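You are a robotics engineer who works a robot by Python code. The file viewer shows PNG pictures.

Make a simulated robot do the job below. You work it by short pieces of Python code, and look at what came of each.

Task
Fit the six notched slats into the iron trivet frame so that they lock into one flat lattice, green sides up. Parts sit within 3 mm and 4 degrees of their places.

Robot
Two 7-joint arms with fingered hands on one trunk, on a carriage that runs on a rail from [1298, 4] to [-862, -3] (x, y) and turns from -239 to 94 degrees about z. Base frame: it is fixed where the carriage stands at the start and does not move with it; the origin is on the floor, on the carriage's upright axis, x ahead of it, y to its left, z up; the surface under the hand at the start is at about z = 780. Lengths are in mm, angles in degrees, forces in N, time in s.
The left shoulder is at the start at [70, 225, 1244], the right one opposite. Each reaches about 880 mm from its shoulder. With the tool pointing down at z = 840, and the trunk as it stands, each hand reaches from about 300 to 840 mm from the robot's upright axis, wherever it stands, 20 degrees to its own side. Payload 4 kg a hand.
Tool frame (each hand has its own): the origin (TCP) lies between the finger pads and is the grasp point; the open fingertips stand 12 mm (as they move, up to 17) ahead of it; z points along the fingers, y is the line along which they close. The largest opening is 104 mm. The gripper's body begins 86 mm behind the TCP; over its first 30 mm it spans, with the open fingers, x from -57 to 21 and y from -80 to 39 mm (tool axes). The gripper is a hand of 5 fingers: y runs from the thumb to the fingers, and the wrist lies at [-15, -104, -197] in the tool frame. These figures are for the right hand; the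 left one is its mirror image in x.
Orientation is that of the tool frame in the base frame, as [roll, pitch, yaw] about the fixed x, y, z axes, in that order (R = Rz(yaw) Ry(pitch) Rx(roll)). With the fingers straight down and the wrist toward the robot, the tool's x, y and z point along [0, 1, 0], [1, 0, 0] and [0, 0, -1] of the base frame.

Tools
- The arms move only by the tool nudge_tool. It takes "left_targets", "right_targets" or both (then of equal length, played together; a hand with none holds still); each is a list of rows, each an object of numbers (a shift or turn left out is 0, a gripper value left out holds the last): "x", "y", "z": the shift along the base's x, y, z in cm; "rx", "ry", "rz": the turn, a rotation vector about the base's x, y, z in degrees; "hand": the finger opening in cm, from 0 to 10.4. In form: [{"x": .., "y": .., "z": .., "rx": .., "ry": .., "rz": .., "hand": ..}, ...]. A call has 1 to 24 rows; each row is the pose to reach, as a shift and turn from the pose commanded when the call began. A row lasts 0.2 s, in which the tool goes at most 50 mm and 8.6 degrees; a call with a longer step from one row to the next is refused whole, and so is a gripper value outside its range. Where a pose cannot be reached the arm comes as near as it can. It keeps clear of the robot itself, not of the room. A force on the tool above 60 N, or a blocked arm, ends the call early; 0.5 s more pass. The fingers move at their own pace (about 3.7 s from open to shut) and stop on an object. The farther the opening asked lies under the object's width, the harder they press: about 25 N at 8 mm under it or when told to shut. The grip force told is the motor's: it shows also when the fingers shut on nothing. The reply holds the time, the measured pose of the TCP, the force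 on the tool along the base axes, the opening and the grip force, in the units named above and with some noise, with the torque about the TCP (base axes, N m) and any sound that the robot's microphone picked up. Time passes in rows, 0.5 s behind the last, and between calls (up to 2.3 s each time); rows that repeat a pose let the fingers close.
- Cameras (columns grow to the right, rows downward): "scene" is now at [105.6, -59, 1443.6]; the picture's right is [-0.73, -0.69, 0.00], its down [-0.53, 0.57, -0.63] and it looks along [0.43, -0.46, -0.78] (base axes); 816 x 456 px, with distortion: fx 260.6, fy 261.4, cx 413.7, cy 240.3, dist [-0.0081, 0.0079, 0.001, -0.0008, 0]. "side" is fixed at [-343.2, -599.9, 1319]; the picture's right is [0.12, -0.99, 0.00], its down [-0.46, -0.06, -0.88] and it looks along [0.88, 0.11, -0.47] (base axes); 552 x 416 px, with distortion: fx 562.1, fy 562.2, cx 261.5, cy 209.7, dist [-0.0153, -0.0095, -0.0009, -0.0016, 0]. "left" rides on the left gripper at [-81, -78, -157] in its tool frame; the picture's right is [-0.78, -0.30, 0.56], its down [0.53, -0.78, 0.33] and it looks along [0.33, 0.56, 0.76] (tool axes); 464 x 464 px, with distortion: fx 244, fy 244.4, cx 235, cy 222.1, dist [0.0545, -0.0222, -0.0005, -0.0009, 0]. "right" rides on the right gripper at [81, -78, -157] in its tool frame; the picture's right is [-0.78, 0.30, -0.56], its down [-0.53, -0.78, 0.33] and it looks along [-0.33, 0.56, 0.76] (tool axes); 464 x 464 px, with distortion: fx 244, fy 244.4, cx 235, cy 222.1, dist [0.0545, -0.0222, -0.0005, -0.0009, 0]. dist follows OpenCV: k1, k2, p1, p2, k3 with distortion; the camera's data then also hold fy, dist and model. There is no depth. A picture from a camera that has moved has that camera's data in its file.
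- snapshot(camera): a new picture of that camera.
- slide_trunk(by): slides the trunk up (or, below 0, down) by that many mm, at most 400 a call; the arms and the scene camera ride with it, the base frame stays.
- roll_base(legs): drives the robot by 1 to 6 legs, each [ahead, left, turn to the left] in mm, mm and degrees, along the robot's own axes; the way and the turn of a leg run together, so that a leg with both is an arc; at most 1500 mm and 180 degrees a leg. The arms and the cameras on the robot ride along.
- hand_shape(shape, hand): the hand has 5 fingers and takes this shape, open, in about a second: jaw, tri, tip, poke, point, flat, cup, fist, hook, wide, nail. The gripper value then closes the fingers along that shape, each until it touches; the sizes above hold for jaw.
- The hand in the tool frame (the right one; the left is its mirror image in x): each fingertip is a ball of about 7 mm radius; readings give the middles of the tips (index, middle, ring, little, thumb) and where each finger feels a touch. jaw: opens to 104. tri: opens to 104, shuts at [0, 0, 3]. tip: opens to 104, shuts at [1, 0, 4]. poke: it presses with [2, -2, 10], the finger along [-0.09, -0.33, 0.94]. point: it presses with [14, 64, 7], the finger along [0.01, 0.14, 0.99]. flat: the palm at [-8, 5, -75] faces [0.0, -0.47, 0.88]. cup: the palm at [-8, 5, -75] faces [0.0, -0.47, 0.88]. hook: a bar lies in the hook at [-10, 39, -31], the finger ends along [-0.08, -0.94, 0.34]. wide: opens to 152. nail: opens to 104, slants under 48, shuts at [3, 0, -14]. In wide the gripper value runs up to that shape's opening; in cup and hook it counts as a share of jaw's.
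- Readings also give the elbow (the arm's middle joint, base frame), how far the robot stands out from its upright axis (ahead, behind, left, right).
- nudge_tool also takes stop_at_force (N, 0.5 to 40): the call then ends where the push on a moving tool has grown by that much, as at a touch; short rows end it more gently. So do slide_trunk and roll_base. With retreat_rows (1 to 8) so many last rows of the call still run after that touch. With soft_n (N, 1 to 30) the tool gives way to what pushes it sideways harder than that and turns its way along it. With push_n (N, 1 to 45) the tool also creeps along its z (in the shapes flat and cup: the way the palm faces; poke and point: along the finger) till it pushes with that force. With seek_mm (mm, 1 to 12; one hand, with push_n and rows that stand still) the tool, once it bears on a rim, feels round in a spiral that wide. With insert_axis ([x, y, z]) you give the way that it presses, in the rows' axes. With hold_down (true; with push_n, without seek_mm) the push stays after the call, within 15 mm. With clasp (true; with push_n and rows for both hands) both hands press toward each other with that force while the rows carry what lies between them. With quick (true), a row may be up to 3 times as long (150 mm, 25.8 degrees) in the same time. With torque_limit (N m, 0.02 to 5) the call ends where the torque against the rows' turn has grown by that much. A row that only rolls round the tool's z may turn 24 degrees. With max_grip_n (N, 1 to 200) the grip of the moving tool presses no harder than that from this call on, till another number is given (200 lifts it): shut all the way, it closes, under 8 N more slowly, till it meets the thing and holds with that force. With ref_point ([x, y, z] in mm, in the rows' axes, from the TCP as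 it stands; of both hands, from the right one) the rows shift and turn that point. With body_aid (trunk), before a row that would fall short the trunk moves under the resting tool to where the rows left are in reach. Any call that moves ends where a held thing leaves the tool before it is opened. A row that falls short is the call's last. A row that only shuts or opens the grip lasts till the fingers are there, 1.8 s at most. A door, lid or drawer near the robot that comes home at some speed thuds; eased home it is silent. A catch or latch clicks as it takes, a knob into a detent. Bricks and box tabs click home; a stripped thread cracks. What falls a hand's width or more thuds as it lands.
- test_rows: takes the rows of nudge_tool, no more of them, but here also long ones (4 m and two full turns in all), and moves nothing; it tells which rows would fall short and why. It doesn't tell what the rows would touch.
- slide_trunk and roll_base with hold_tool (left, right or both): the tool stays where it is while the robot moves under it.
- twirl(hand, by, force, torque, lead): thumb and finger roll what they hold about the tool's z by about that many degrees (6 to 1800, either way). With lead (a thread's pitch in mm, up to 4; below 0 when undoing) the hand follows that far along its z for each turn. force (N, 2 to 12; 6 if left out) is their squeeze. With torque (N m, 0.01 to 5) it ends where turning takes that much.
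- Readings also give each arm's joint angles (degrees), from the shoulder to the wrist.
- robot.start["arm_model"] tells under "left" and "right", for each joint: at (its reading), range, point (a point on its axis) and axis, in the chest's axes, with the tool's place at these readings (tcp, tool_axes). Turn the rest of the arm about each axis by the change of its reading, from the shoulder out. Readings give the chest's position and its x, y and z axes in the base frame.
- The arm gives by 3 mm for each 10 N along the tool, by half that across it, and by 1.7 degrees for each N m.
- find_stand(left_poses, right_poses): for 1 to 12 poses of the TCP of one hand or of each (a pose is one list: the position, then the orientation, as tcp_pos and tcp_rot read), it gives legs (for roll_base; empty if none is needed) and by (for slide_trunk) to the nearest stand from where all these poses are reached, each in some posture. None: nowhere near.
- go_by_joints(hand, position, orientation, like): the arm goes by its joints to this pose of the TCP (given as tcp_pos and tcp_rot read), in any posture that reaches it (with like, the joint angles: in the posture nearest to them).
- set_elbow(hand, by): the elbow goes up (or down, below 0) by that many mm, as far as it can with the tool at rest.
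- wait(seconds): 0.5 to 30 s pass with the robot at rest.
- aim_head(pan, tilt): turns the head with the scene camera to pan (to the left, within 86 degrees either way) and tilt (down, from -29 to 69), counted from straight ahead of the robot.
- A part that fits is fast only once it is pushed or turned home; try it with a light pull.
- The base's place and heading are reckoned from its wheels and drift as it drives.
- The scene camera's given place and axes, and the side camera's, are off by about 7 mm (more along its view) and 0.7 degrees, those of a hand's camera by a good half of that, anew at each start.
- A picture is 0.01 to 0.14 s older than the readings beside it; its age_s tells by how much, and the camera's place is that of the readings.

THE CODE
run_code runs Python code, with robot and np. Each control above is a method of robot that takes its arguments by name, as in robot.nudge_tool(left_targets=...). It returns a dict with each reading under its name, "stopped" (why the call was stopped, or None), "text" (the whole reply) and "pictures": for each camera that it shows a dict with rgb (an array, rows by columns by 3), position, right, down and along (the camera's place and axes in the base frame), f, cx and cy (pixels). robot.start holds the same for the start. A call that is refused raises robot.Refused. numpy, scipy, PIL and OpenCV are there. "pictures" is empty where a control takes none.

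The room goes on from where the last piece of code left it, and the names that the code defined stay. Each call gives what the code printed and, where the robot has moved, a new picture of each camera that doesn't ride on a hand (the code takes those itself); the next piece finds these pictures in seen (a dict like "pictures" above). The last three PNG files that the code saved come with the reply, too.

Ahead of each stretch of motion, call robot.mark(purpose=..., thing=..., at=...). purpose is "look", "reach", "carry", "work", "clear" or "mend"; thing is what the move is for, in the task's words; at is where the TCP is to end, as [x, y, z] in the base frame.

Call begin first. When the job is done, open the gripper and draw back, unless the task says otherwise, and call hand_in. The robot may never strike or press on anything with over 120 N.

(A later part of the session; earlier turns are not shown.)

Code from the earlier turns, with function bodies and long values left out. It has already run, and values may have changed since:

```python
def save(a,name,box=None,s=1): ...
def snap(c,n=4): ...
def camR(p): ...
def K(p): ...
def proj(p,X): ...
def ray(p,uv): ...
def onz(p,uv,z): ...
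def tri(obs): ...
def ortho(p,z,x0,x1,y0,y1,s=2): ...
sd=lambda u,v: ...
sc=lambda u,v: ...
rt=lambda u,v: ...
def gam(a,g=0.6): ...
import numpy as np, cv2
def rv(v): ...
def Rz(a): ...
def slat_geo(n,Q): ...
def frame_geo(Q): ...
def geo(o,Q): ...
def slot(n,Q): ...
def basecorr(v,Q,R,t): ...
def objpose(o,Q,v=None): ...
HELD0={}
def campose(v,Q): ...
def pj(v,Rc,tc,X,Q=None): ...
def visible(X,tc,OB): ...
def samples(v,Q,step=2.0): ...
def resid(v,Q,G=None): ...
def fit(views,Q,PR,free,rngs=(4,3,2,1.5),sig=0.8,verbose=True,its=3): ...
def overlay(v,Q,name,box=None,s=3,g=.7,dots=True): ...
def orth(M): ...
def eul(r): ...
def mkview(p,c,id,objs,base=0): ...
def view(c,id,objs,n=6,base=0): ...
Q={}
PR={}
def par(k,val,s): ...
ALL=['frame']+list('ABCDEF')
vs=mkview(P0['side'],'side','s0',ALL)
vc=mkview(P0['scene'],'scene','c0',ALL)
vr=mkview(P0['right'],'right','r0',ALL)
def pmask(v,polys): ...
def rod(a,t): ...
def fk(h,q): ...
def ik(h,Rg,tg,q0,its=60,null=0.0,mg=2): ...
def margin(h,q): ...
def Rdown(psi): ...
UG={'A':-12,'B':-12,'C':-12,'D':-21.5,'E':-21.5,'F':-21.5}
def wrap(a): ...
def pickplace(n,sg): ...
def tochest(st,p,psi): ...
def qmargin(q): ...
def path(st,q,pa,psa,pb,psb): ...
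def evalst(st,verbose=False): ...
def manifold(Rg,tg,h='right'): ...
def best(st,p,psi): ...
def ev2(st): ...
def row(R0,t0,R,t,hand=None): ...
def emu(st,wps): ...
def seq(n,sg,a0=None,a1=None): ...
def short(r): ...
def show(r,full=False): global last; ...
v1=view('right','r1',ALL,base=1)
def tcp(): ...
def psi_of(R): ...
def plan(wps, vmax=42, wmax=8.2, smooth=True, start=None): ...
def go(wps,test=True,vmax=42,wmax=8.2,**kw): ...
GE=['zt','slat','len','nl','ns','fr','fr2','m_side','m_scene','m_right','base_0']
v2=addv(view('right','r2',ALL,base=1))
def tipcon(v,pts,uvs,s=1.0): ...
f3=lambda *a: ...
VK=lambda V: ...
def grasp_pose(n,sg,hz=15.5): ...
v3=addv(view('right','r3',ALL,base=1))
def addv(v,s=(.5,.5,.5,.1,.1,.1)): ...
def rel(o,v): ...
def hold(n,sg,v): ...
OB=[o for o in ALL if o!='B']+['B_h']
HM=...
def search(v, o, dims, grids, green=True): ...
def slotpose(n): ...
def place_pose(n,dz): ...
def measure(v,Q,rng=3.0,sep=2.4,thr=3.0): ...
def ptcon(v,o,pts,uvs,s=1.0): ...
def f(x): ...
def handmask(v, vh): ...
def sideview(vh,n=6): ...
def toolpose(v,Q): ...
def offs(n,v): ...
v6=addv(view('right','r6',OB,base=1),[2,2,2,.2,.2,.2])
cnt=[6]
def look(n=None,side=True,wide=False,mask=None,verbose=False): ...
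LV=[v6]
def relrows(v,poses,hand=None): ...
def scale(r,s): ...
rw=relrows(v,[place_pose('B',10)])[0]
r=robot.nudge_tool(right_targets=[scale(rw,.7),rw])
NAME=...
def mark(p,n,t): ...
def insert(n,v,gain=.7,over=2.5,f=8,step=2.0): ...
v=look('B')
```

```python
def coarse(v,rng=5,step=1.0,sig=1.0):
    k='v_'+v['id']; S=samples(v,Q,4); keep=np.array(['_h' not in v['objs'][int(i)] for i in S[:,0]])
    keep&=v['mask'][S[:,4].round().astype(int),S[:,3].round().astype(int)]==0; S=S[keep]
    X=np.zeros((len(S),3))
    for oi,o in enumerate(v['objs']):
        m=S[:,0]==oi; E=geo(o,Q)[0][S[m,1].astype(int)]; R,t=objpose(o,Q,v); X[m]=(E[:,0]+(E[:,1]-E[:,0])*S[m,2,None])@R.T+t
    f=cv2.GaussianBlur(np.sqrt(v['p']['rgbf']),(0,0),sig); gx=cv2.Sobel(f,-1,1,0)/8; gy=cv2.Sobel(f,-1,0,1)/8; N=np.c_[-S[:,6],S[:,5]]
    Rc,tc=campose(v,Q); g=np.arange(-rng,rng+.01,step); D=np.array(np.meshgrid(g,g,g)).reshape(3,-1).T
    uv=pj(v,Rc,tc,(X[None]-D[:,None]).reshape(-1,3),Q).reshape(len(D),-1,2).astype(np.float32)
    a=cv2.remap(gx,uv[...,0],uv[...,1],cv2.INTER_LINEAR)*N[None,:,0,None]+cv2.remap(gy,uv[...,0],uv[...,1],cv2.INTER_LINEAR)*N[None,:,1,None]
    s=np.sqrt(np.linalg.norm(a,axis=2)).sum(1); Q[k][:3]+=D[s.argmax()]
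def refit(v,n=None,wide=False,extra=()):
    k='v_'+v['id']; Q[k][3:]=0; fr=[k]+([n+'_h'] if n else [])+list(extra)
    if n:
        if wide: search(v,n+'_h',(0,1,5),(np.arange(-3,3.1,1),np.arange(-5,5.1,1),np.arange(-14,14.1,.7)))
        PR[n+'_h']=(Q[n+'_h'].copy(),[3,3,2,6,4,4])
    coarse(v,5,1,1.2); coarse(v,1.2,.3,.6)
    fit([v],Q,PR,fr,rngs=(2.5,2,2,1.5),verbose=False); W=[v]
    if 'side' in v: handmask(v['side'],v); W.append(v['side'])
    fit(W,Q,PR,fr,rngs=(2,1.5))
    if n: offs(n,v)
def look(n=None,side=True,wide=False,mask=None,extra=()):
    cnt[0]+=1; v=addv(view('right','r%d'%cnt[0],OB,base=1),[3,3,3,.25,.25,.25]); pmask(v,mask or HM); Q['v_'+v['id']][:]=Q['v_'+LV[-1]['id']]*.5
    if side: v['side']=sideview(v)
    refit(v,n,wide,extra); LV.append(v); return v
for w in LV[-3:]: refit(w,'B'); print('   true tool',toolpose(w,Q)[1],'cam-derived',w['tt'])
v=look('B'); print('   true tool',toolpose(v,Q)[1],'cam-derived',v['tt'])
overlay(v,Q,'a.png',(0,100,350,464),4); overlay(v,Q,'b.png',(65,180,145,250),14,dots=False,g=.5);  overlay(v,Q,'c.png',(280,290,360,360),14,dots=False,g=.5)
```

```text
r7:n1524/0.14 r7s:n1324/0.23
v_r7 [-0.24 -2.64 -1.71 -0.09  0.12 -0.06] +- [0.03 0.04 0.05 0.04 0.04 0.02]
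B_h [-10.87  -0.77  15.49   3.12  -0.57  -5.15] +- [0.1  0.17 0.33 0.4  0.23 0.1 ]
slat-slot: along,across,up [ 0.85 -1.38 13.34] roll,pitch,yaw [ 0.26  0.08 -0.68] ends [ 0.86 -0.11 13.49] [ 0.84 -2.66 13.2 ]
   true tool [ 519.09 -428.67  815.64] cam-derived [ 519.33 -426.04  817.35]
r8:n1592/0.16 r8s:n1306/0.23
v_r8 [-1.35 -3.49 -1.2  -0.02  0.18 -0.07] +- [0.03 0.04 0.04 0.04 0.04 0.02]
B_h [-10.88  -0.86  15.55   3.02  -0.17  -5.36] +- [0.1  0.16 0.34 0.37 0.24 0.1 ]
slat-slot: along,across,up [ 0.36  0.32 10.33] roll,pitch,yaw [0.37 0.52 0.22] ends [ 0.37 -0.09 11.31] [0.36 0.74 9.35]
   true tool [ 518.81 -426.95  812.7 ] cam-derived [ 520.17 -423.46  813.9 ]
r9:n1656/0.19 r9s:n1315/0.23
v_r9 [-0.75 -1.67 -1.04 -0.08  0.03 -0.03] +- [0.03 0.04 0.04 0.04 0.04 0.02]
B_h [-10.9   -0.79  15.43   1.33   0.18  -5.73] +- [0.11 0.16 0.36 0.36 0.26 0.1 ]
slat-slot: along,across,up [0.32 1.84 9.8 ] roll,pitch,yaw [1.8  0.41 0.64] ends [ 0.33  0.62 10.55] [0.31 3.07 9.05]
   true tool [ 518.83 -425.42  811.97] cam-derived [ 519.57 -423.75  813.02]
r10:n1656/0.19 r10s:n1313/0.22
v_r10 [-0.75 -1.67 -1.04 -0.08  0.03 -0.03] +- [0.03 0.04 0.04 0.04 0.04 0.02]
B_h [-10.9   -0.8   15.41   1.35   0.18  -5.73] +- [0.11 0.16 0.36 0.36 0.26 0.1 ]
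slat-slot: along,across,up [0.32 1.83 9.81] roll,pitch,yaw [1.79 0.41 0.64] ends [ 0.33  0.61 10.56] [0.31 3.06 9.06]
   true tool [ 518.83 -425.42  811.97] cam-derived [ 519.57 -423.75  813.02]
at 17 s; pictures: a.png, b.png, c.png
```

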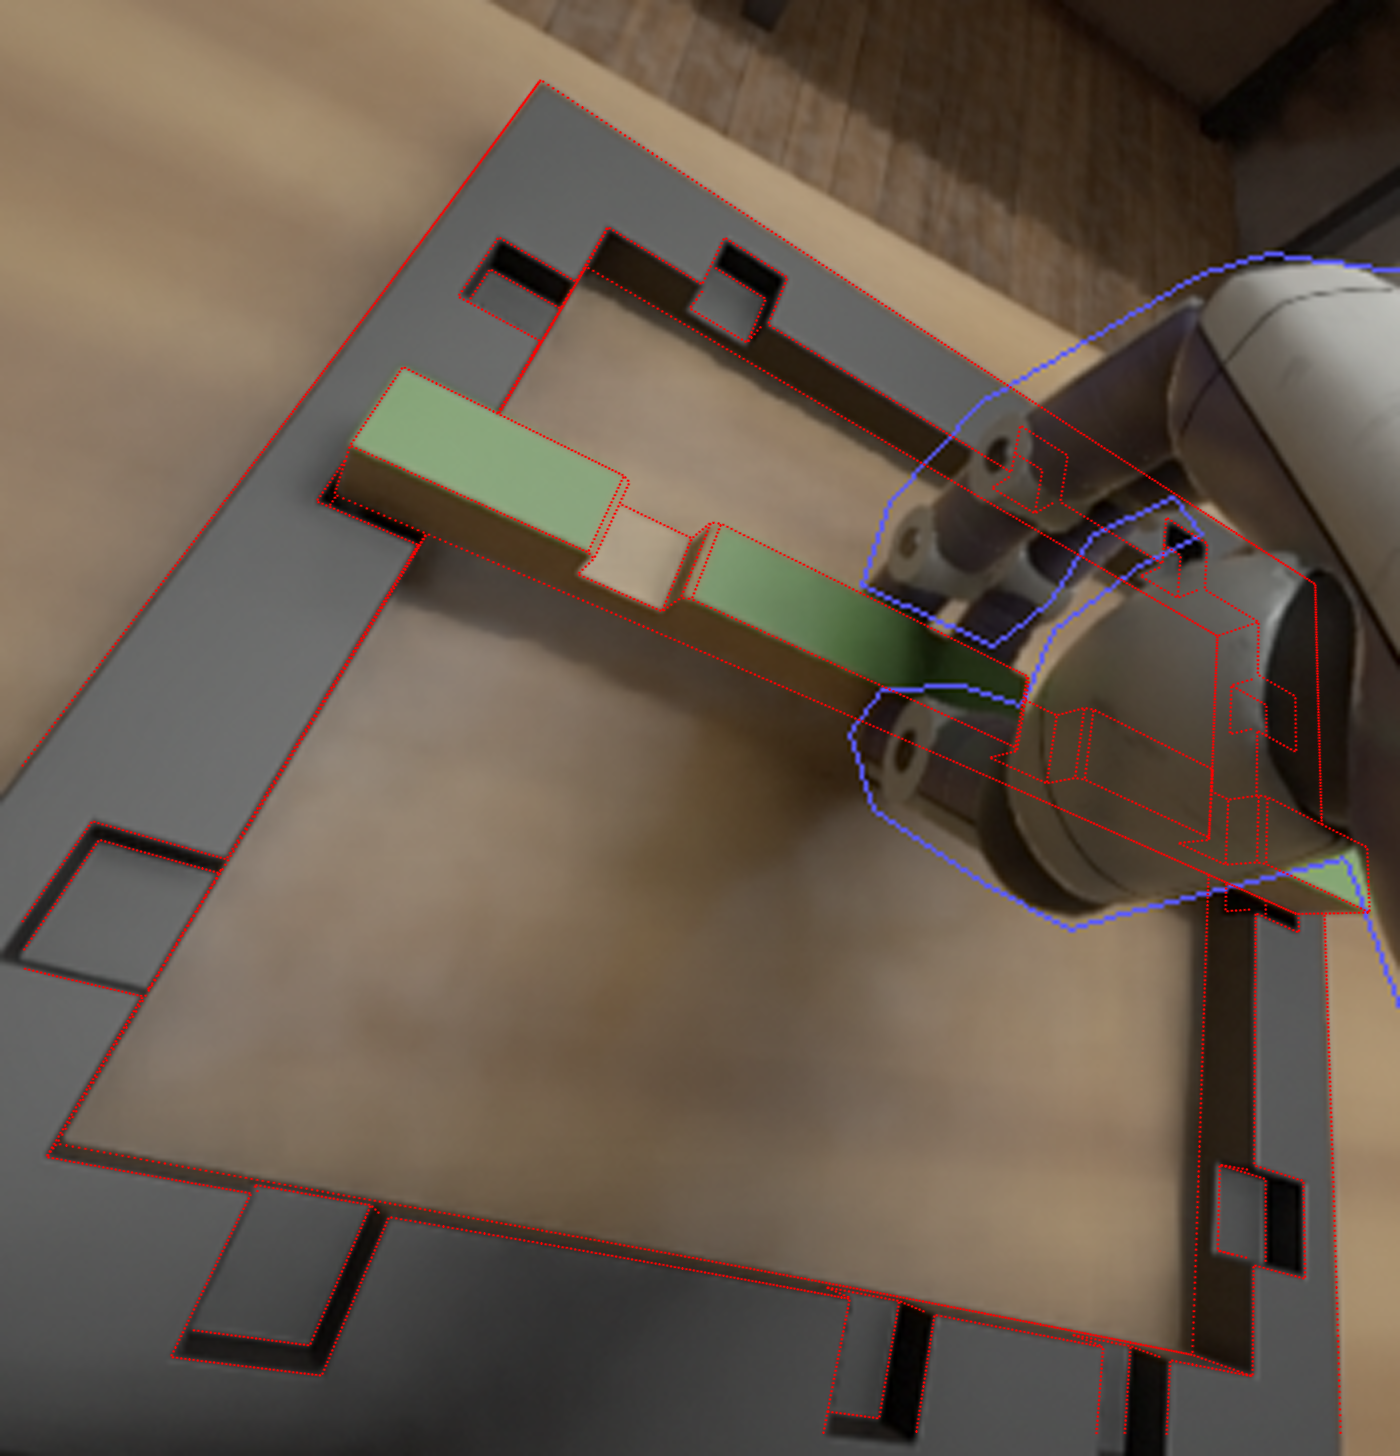

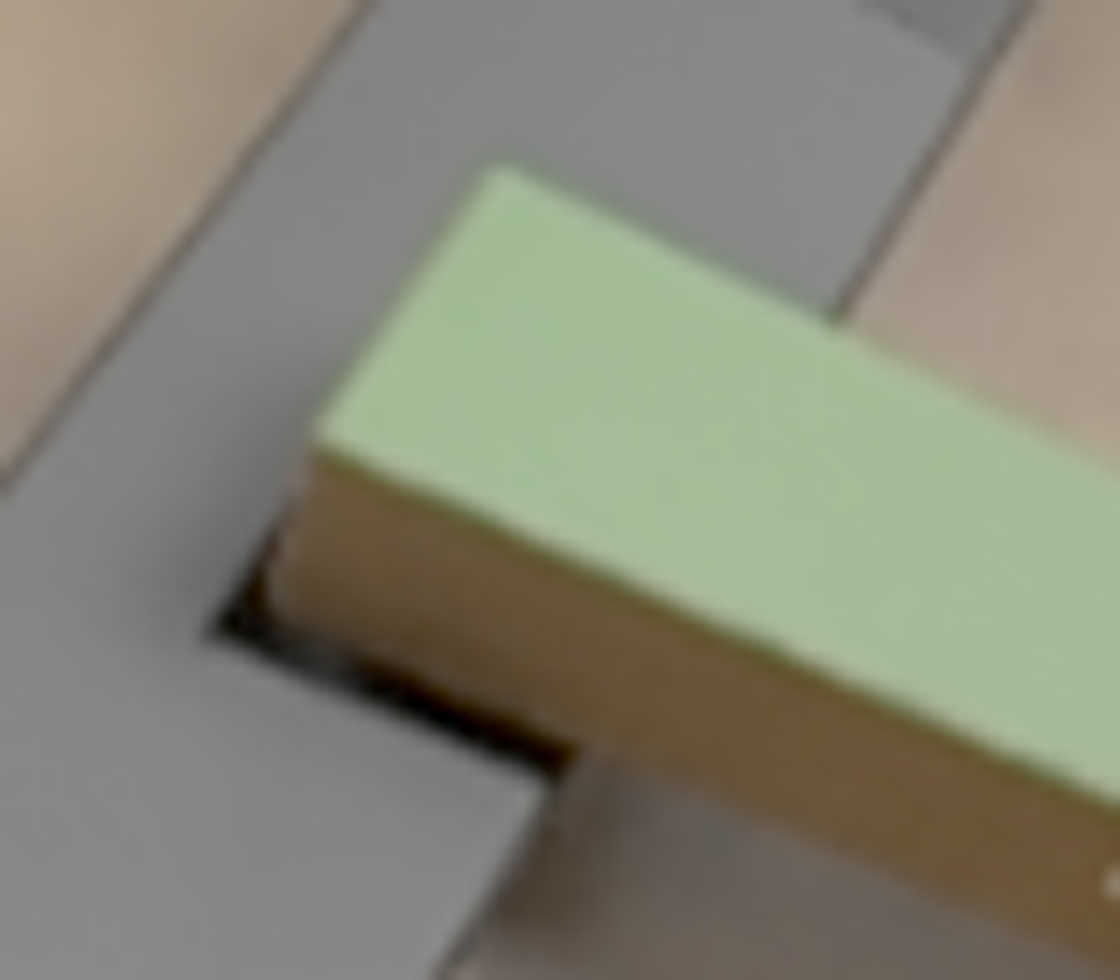

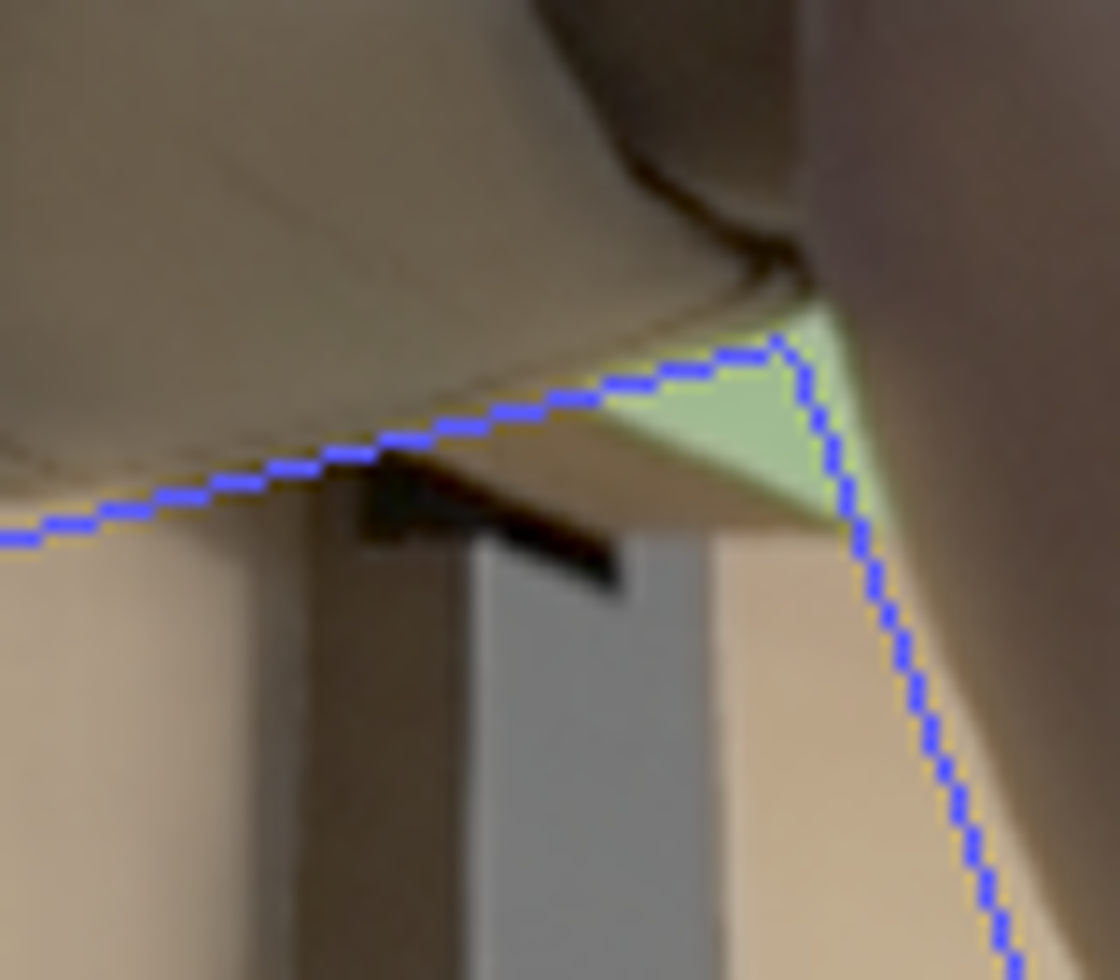

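```python
def adjust(n,v,dz,gain=1.0,rollgain=1.0):
    d,a=offs(n,v); Rs,ts=slotpose(n); o=n+'_h'
    Rg=Rs@rv([a[0]*(1-rollgain),a[1]*(1-gain),a[2]*(1-gain)]); tg=ts+Rs@[d[0]*(1-gain),d[1]*(1-gain),dz]
    Rt=Rg@(rv(Q[o][3:])@HELD0[o]).T; rw=relrows(v,[(Rt,tg-Rt@Q[o][:3])])[0]; print('  cmd',{k:round(x,3) for k,x in rw.items()}); return rw
rw=adjust('B',v,9.0,.9,.5)
r=robot.nudge_tool(right_targets=[scale(rw,.7),rw]); show(r)
v=look('B'); print('   true tool',toolpose(v,Q)[1])
```

```text
slat-slot: along,across,up [0.32 1.83 9.81] roll,pitch,yaw [1.79 0.41 0.64] ends [ 0.33  0.61 10.56] [0.31 3.06 9.06]
  cmd {'x': -0.053, 'y': -0.124, 'z': -0.09, 'rx': -0.934, 'ry': -0.249, 'rz': -0.579}
stopped: None time_s=17.5 tcp_pos=[517.4, -425.8, 812.6] tcp_rot=[177.8, 0.1, 167.4] contact_force=[0.4, 0.1, 0.5] torque=[0.03, 0.02, 0.02] grip_width=3.8 grip_force=25.4 joint angles=[30.9, 89.3, -74.9, 97.3, 138.3, -43.9, -107.2]
    {'right_fingertips': [[10.2, 7.1, 4.3], [-9.8, 10.3, 3.3], [-25.4, -4.0, -65.7], [-36.8, -4.6, -70.7], [-0.2, -14.3, 2.6]], 'right_touch': [[10.3, 4.6, 4.7], [-9.8, 6.3, 3.0], None, None, [0.2, -10.6, 3.3]], "right joints allow a turn about the tool's z of": [70.0, -130.0]}
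r11:n1606/0.17 r11s:n1315/0.23
v_r11 [-0.68 -0.49 -1.83  0.04  0.12 -0.03] +- [0.03 0.04 0.04 0.04 0.04 0.02]
B_h [-10.79  -0.83  15.62   1.62   1.1   -5.69] +- [0.11 0.18 0.38 0.41 0.27 0.11]
slat-slot: along,across,up [-0.8  -0.9   8.25] roll,pitch,yaw [0.48 0.9  0.1 ] ends [-0.79 -1.09  9.95] [-0.81 -0.71  6.54]
   true tool [ 517.44 -427.59  810.51]
at 18 s; pictures: scene, side
```

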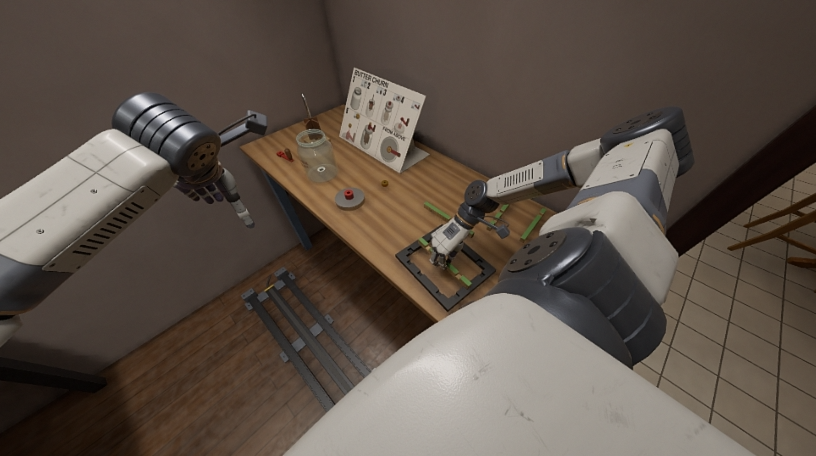

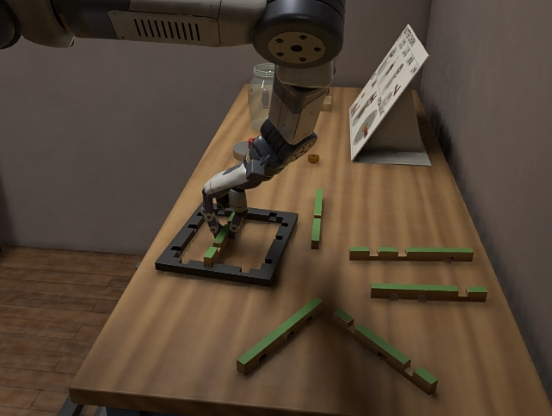

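```python
def insert(n,v,gain=1.0,over=2.5,f=8,step=2.0,rg=.5):
    d,a=offs(n,v); Rs,ts=slotpose(n); o=n+'_h'
    Rg=Rs@rv([a[0]*(1-rg),a[1]*(1-rg),a[2]*(1-gain)]); tg=ts+Rs@[d[0]*(1-gain),d[1]*(1-gain),d[2]]
    Rt=Rg@(rv(Q[o][3:])@HELD0[o]).T; rw=relrows(v,[(Rt,tg-Rt@Q[o][:3])])[0]; rows=[]
    k=int(np.ceil((d[2]+over)/step))
    for z in np.r_[-.7,np.linspace(0,-(d[2]+over),k+1)[1:]]:
        q=dict(rw); q['z']+=z/10; rows.append(q)
    mark('work',n,place_pose(n,0)[1])
    r=robot.nudge_tool(right_targets=rows,stop_at_force=f); show(r); return r
insert('B',v,rg=0); v=look('B'); print('   true tool',toolpose(v,Q)[1]); overlay(v,Q,'a.png',(0,100,350,464),4); overlay(v['side'],Q,'b.png',(145,170,330,295),8,dots=False)
```

```text
slat-slot: along,across,up [-0.8  -0.9   8.25] roll,pitch,yaw [0.48 0.9  0.1 ] ends [-0.79 -1.09  9.95] [-0.81 -0.71  6.54]
stopped: None time_s=19.3 tcp_pos=[518.2, -424.7, 803.8] tcp_rot=[177.8, 0.2, 167.5] contact_force=[1.1, -0.1, 4.5] torque=[-0.02, 0.0, 0.09] grip_width=3.6 grip_force=24.9 joint angles=[30.4, 88.1, -75.1, 96.0, 138.7, -43.6, -108.4]
    {'right_fingertips': [[7.5, 8.6, 6.0], [-9.8, 10.3, 3.3], [-25.4, -4.0, -65.7], [-36.8, -4.6, -70.7], [-0.2, -14.3, 2.6]], 'right_touch': [[7.4, 4.1, 3.6], [-9.5, 6.1, 2.7], None, None, [-0.2, -9.0, 2.8]], "right joints allow a turn about the tool's z of": [70.0, -130.0]}
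r12:n1681/0.18 r12s:n1312/0.23
v_r12 [-0.93 -1.66 -1.81  0.05  0.05 -0.01] +- [0.02 0.03 0.04 0.04 0.04 0.02]
B_h [-11.18  -0.85  15.33   2.3    0.6   -5.46] +- [0.15 0.18 0.46 0.28 0.33 0.14]
slat-slot: along,across,up [ 0.   -0.68  0.03] roll,pitch,yaw [-0.21  0.34 -0.03] ends [ 0.01 -0.61  0.68] [ 0.   -0.74 -0.61]
   true tool [ 517.85 -427.39  801.99]
at 19 s; pictures: scene, side, a.png, b.png
```

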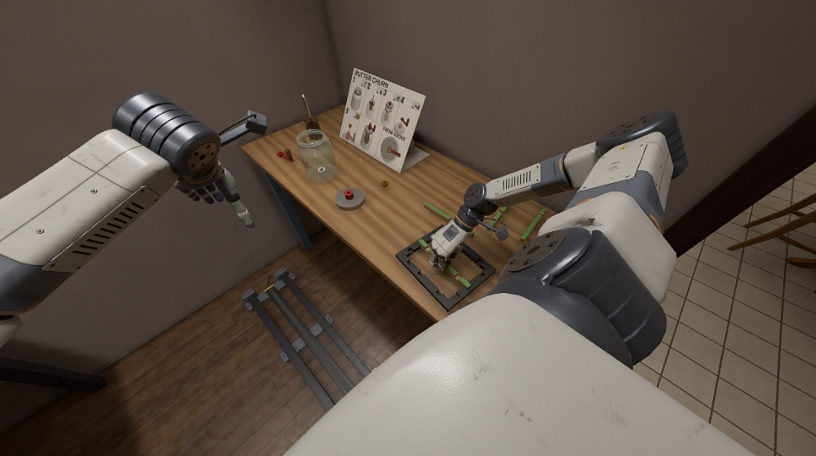

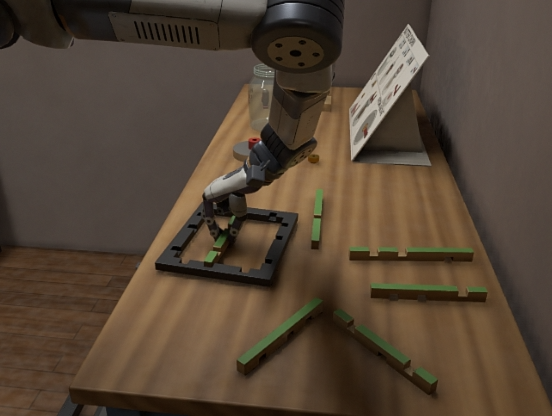

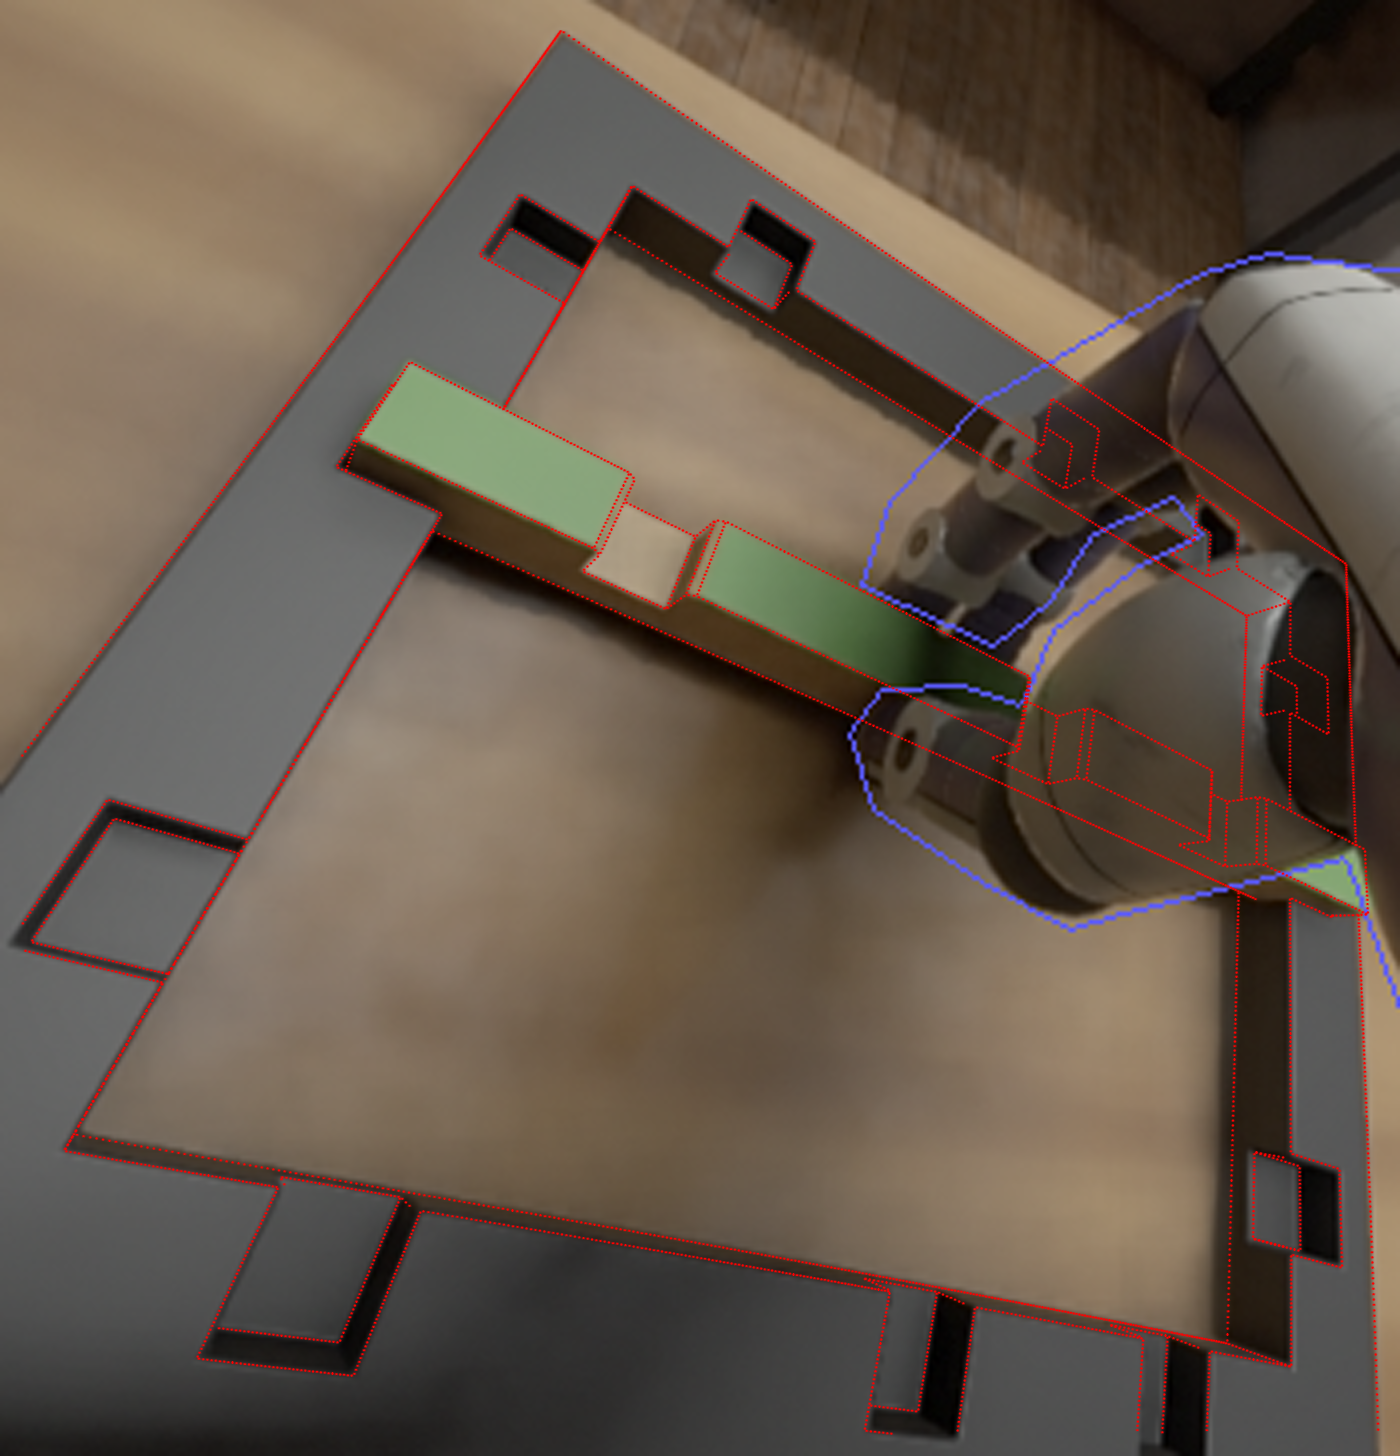

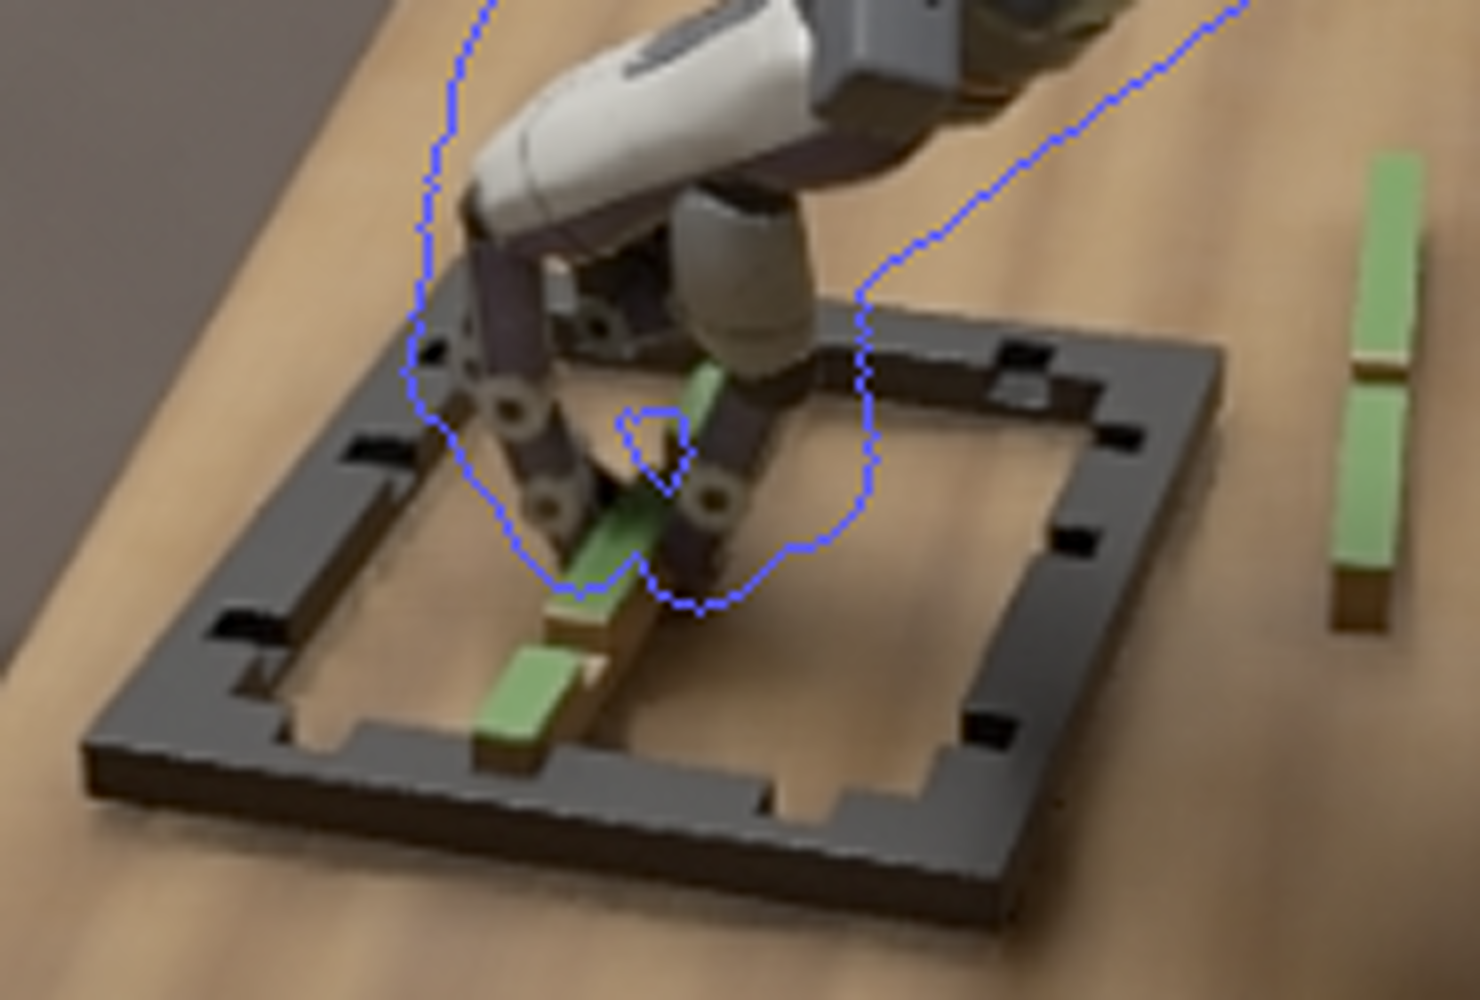

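```python
def seated(n):
    global OB
    par(n+'_in',[0]*6,[.2,.2,.2,.5,.1,.1]); OB=[o for o in OB if o!=n+'_h']+[n+'_in']
def release(n,w=2.4):
    R0,t0=tcp(); mark('clear',n,t0+[0,0,45])
    r=robot.nudge_tool(right_targets=[{'hand':w}]); show(r); seated(n)
vB=v; seated('B'); vB2=dict(vB); vB2['objs']=list(OB)
V=[vs,vc,vr,v1,v2,v3,vB2]; PR['v_'+vB['id']]=(np.zeros(6),[1,1,1,.12,.12,.12])
fit(V,Q,PR,GE+ALL+VK(V)+['B_in'],rngs=(2,2,1.5),verbose=GE+['frame','B_in','E'])
Rg,tg=grasp_pose('E',-1,16); R0,t0=tcp()
wps=[(R0,t0+[0,0,50],None),(Rg,tg+[0,0,65],3.6),(Rg,tg+[0,0,10],3.6)]
(_,_),P=plan(wps+[(Rg,tg-[0,0,4],None)]); print(len(P),robot.test_rows(right_targets=[row(R0,t0,*p) for p in P])['text'])
```

```text
s0:n1455/0.22 c0:n309/0.12 r0:n949/0.18 r1:n1050/0.17 r2:n764/0.18 r3:n697/0.15 r12:n1671/0.17
zt [781.75] +- [1.19]
slat [13.96 19.03 14.27  1.34  1.17] +- [0.05 0.11 0.21 0.13 0.34]
len [216.17 179.3 ] +- [0.61 0.71]
nl [-66.32  16.03  66.39] +- [0.19 0.13 0.23]
ns [-52.99   9.3   53.1 ] +- [0.16 0.13 0.2 ]
fr [118.42 100.26  94.75  76.47 108.31  90.18] +- [0.31 0.27 0.26 0.21 0.29 0.25]
fr2 [14.64  5.61 13.81  0.86] +- [0.13 0.18 0.11 0.05]
m_side [-0.82  4.8   0.64  0.28  0.   -0.68] +- [2.35 1.3  2.76 0.05 0.13 0.08]
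m_scene [ -0.52   0.89 -17.45  -0.04  -0.01  -0.11] +- [3.23 2.83 3.65 0.17 0.21 0.16]
m_right [ 0.39  2.03 10.77 -0.25 -0.03 -0.05] +- [0.58 0.59 1.25 0.1  0.09 0.12]
base_0 [-0.84 -0.55  0.05  0.    0.    0.07] +- [1.17 0.83 0.29 0.03 0.03 0.11]
frame [ 527.68 -438.32   -7.03] +- [0.69 0.63 0.15]
E [ 264.51 -691.31 -136.26] +- [1.02 0.96 0.18]
B_in [ 0.1  -0.2  -0.03 -0.16  0.07 -0.08] +- [0.11 0.13 0.18 0.26 0.09 0.06]
13 right hand would fall short: row 11, 12, 13 (row 11: joint 7 at its end (1 is at the shoulder); short by 7.0 mm and 1.0 degrees; another posture of the arm reaches the last pose; with body_aid the robot looks for a place from which the rows are in reach)
right fingertips at the last pose, as now bent (base frame): [[268.0, -674.0, 787.0], [280.0, -661.0, 789.0], [300.0, -661.0, 857.0], [310.0, -653.0, 863.0], [290.0, -684.0, 789.0]]
at 19 s; pictures: scene, side
```

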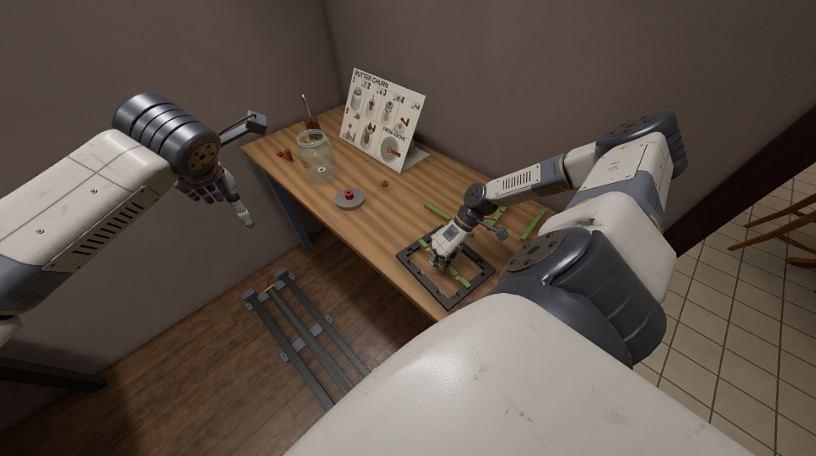

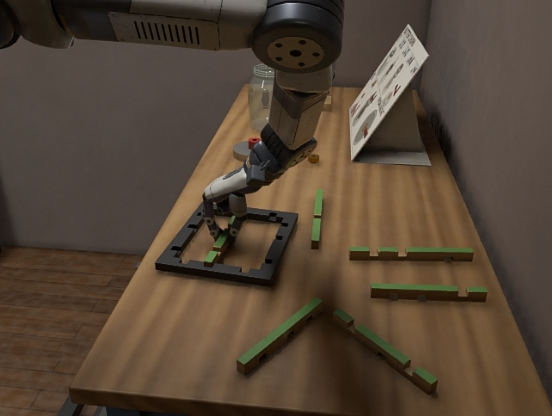

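```python
def grasp_pose(n,sg,hz=15.5,dpsi=-5,tilt=0):
    R,t=objpose(n,Q); Rt=Rdown(Q[n][2]+90*sg+dpsi)@rv([tilt,0,0]); return Rt,t+R@[UG[n],0,hz]+Rt@[0,1.0,0]
def dry(wps):
    (R0,t0),P=plan(wps); ii=np.unique(np.linspace(0,len(P)-1,min(24,len(P))).round().astype(int))
    return len(P),robot.test_rows(right_targets=[row(R0,t0,*P[i]) for i in ii]).get('right hand would fall short','ok')
for dp in(-3,-6,-9):
    Rg,tg=grasp_pose('E',-1,16,dp)
    print(dp,dry([(R0,t0+[0,0,50],None),(Rg,tg+[0,0,65],3.6),(Rg,tg-[0,0,4],3.6)]))
```

```text
-3 (13, 'row 12, 13 (row 12: joint 7 at its end (1 is at the shoulder); short by 10.0 mm and 0.0 degrees; another posture of the arm reaches the last pose; with body_aid the robot looks for a place from which the rows are in reach)')
-6 (13, 'ok')
-9 (13, 'row 12, 13 (row 12: joint 3, 7 at its end (1 is at the shoulder); short by 11.0 mm and 0.0 degrees; another posture of the arm reaches the last pose; with body_aid the robot looks for a place from which the rows are in reach)')
at 19 s; pictures: scene, side
```

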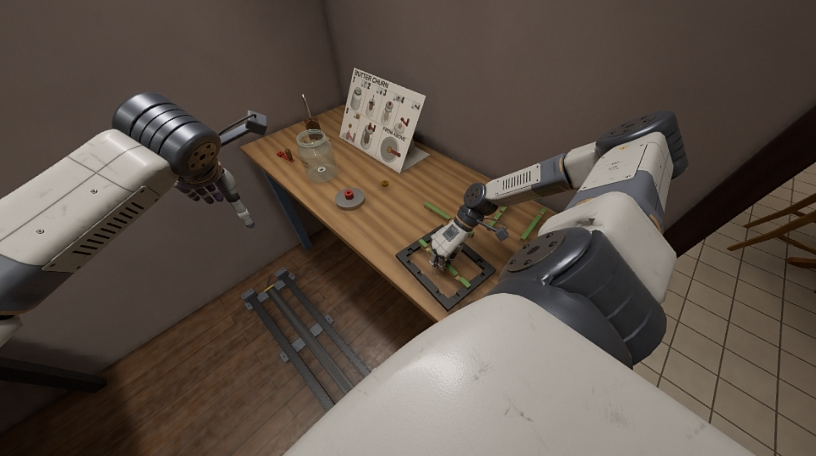

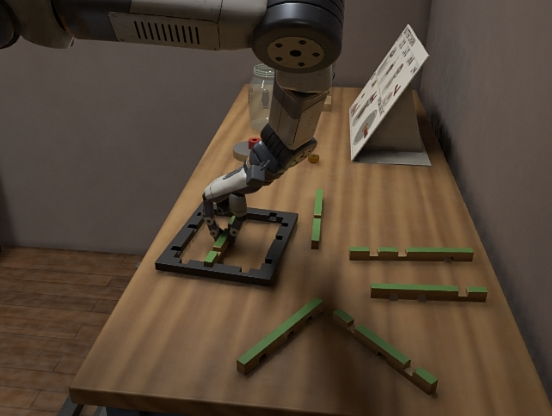

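```python
def chest(R,t,st=(187.5,.2,1244.5)): return Rz(-st[1])@R,Rz(-st[1])@(t-np.array([st[0],1,st[2]]))
Rg,tg=grasp_pose('E',-1,16,-6)
M=manifold(*chest(Rg,tg)); M=M[np.argsort(M[:,2])]
for q in M: print(q.round(),round(margin('right',q)),fk('right',q)[2][3].round())
def bm(R,t,st=(187.5,.2,1244.5)):
    M=manifold(*chest(R,t,st))
    if not len(M): return None
    m=[min(margin('right',q),q[3]-15) for q in M]; i=int(np.argmax(m)); return round(m[i]),M[i].round()
for tl in ([0,10,0],[0,-10,0],[5,0,0],[-5,0,0]): print(tl,bm(Rg@rv(tl),tg))
for st in [(130,0,1244),(250,0,1244),(187,0,1170),(187,0,1100)]: print(st,bm(Rg,tg,st))
```

```text
[ 111.  102. -157.   61.  116.  -85. -177.] -10 [  16. -559.  -40.]
[ 118.  106. -156.   61.  108.  -89. -175.] -9 [   1. -554.  -57.]
[ 103.   99. -156.   61.  122.  -81. -178.] -9 [  31. -562.  -28.]
[ 124.  110. -154.   61.  100.  -94. -174.] -7 [ -11. -547.  -76.]
[  94.   96. -152.   61.  127.  -79. -180.] -8 [  42. -564.  -20.]
[ 129.  114. -151.   61.   93.  -98. -173.] -4 [ -21. -539.  -97.]
[ 135.  118. -148.   61.   84. -103. -173.] -1 [ -26. -529. -119.]
[  85.   95. -146.   61.  131.  -77. -181.] -9 [  51. -565.  -15.]
[ 140.  122. -144.   61.   76. -108. -174.] -2 [ -28. -519. -141.]
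[ 145.  126. -140.   61.   68. -112. -176.] -4 [ -26. -509. -162.]
[  76.   94. -139.   61.  133.  -77. -182.] -10 [  56. -565.  -12.]
[ 149.  129. -136.   61.   60. -117. -178.] -6 [ -21. -498. -182.]
[ 154.  132. -132.   61.   51. -120. -181.] -9 [ -12. -488. -200.]
[  67.   93. -131.   61.  135.  -76. -183.] -11 [  60. -565.  -10.]
[ 159.  134. -128.   61.   42. -123. -184.] -12 [  -1. -479. -216.]
[ 163.  137. -125.   61.   33. -126. -188.] -16 [  12. -470. -229.]
[  58.   93. -123.   61.  136.  -75. -183.] -11 [  63. -565.   -9.]
[ 167.  139. -121.   61.   24. -128. -193.] -21 [  26. -462. -240.]
[ 171.  141. -117.   61.   14. -129. -197.] -25 [  42. -455. -250.]
[  49.   93. -116.   61.  137.  -75. -184.] -12 [  65. -565.   -8.]
[  40.   93. -107.   61.  138.  -75. -184.] -12 [  68. -565.   -7.]
[  31.   93.  -99.   61.  138.  -74. -184.] -12 [  70. -565.   -6.]
[  22.   92.  -91.   61.  139.  -74. -185.] -13 [  72. -566.   -5.]
[  13.   92.  -83.   61.  140.  -74. -185.] -13 [  73. -565.   -4.]
[   5.   93.  -75.   61.  141.  -74. -185.] -13 [  75. -565.   -4.]
[  -4.   93.  -67.   61.  142.  -73. -186.] -14 [  78. -565.   -3.]
[ -13.   93.  -59.   61.  143.  -73. -186.] -14 [  80. -565.   -2.]
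[ -22.   93.  -51.   61.  144.  -73. -187.] -15 [  83. -565.   -1.]
[ -31.   94.  -43.   61.  145.  -72. -187.] -15 [  87. -565.   -0.]
[ -40.   95.  -36.   61.  147.  -72. -188.] -16 [  92. -565.    1.]
[ -49.   96.  -30.   61.  150.  -71. -190.] -18 [ 100. -564.    3.]
[ -58.   98.  -25.   61.  155.  -70. -192.] -20 [ 112. -563.    5.]
[ -73.  104.  -23.   61.  170.  -67. -200.] -28 [ 148. -556.    5.]
[ -66.  101.  -23.   61.  162.  -68. -195.] -23 [ 129. -560.    6.]
[0, 10, 0] (4, array([  83.,   94., -143.,   65.,  122.,  -77., -168.]))
[0, -10, 0] (-12, array([ 136.,  119., -146.,   55.,   88., -105., -184.]))
[5, 0, 0] (1, array([ 121.,  116., -144.,   67.,   93.,  -93., -171.]))
[-5, 0, 0] (-4, array([ -42.,   68.,   19.,   53.,   94., -102., -176.]))
(130, 0, 1244) (2, array([ -31.,   67.,   18.,   56.,   87., -103., -170.]))
(250, 0, 1244) (-5, array([ 118.,  119., -143.,   64.,   92.,  -96., -177.]))
(187, 0, 1170) (3, array([ 118.,  117., -130.,   70.,   90., -109., -169.]))
(187, 0, 1100) (5, array([  91.,  115., -109.,   76.,  102., -109., -167.]))
at 19 s; pictures: none, as the robot has not moved
```

```python
def pp(n,sg,dp=-6):
    p0,a0,p1,a1=pickplace(n,sg); return (Rdown(a0+dp),p0+[0,0,2]),(Rdown(a1+dp),p1+[0,0,2])
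for st in [(187.5,0,1244),(187.5,0,1160),(120,0,1244),(120,0,1170),(80,0,1170),(187.5,15,1244),(187.5,15,1180),(120,15,1244)]:
    print(st)
    print('   ',*['%s%+d:%s'%(n,sg,[(lambda b:b and b[0])(bm(*p,st)) for p in pp(n,sg)]) for n in 'ECDAF' for sg in(1,-1)])
for p in pp('E',1): print(bm(*p))
(Ra,ta),(Rb,tb)=pp('E',1); u=np.array([0,0,60.])
print(dry([(R0,t0+u,None),(Ra,ta+u,None),(Ra,ta,None),(Ra,ta+u,None),(Rdown(60),(ta+tb)/2+u,None),(Rb,tb+u,None),(Rb,tb,None)]))
```

```text
(187.5, 0, 1244)
    E+1:[10, 23] E-1:[-2, 19] C+1:[None, 41] C-1:[25, 12] D+1:[None, 14] D-1:[13, 33] A+1:[41, 38] A-1:[None, 22] F+1:[11, 18] F-1:[4, 27]
(187.5, 0, 1160)
    E+1:[19, 22] E-1:[3, 9] C+1:[None, 32] C-1:[9, 6] D+1:[24, 16] D-1:[24, 24] A+1:[33, 34] A-1:[24, 20] F+1:[14, 20] F-1:[8, 17]
(120, 0, 1244)
    E+1:[22, 20] E-1:[2, 24] C+1:[None, 51] C-1:[8, 13] D+1:[None, 6] D-1:[20, 43] A+1:[42, 47] A-1:[None, 24] F+1:[11, 13] F-1:[3, 35]
(120, 0, 1170)
    E+1:[27, 22] E-1:[6, 15] C+1:[None, 43] C-1:[27, 11] D+1:[None, 10] D-1:[11, 35] A+1:[36, 44] A-1:[None, 22] F+1:[21, 16] F-1:[13, 26]
(80, 0, 1170)
    E+1:[30, 20] E-1:[4, 20] C+1:[None, 50] C-1:[17, 13] D+1:[None, 4] D-1:[-7, 41] A+1:[38, 44] A-1:[None, 24] F+1:[25, 12] F-1:[15, 32]
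(187.5, 15, 1244)
    E+1:[2, 18] E-1:[-10, 20] C+1:[None, 20] C-1:[16, 13] D+1:[None, 13] D-1:[7, 31] A+1:[41, 13] A-1:[13, 11] F+1:[2, 16] F-1:[0, 26]
(187.5, 15, 1180)
    E+1:[0, 20] E-1:[-7, 12] C+1:[None, 30] C-1:[24, 1] D+1:[18, 16] D-1:[20, 23] A+1:[43, 28] A-1:[28, 17] F+1:[2, 17] F-1:[9, 18]
(120, 15, 1244)
    E+1:[6, 18] E-1:[-6, 23] C+1:[None, 21] C-1:[-2, 15] D+1:[None, 8] D-1:[4, 38] A+1:[47, 12] A-1:[None, 16] F+1:[8, 13] F-1:[3, 32]
(10, array([  90.,  135., -137.,  100.,   24.,  -15.,   72.]))
(23, array([  21.,   77.,  -55.,   99.,   91.,  -92., -149.]))
(49, 'ok')
at 19 s; pictures: scene, side
```

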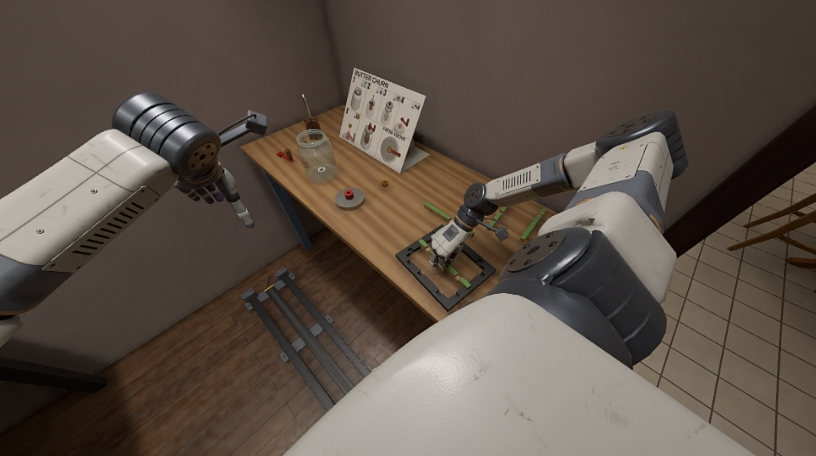

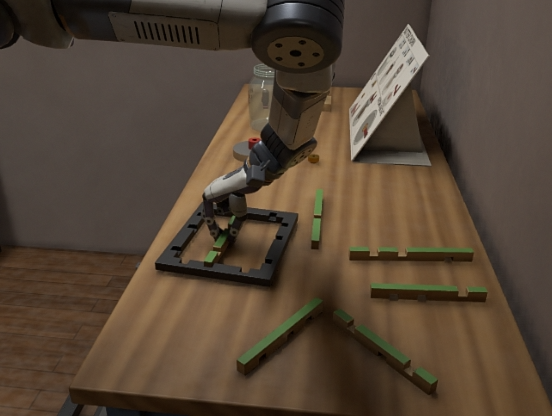

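```python
(Ra,ta),(Rb,tb)=pp('E',-1)
for ln in(8,12,15):
    L=rv([0,ln,0]); print(ln,bm(Ra@L,ta),bm(Rb@L,tb))
    print(dry([(R0,t0+u,None),(Ra@L,ta+u,None),(Ra@L,ta-[0,0,5],None)]),dry([(R0,t0+u,None),(Ra@L,ta+u,None),(Ra@L,ta,None),(Ra@L,ta+u,None),(Rb@L,tb+u,None),(Rb@L,tb-[0,0,5],None)]))
```

```text
8 (3, array([ 144.,  124., -144.,   64.,   66., -112., -168.])) (23, array([ 23., 101., -93., 121., -40., -28., 142.]))
(13, 'ok') (32, 'ok')
12 (6, array([  74.,   92., -135.,   65.,  122.,  -77., -166.])) (25, array([  50.,  102., -116.,  119.,  -45.,  -20.,  145.]))
(13, 'ok') (32, 'ok')
15 (9, array([  74.,   92., -134.,   66.,  119.,  -77., -163.])) (19, array([  59.,  104., -124.,  117.,  -53.,  -16.,  153.]))
(13, 'ok') (32, 'ok')
at 19 s; pictures: scene, side
```

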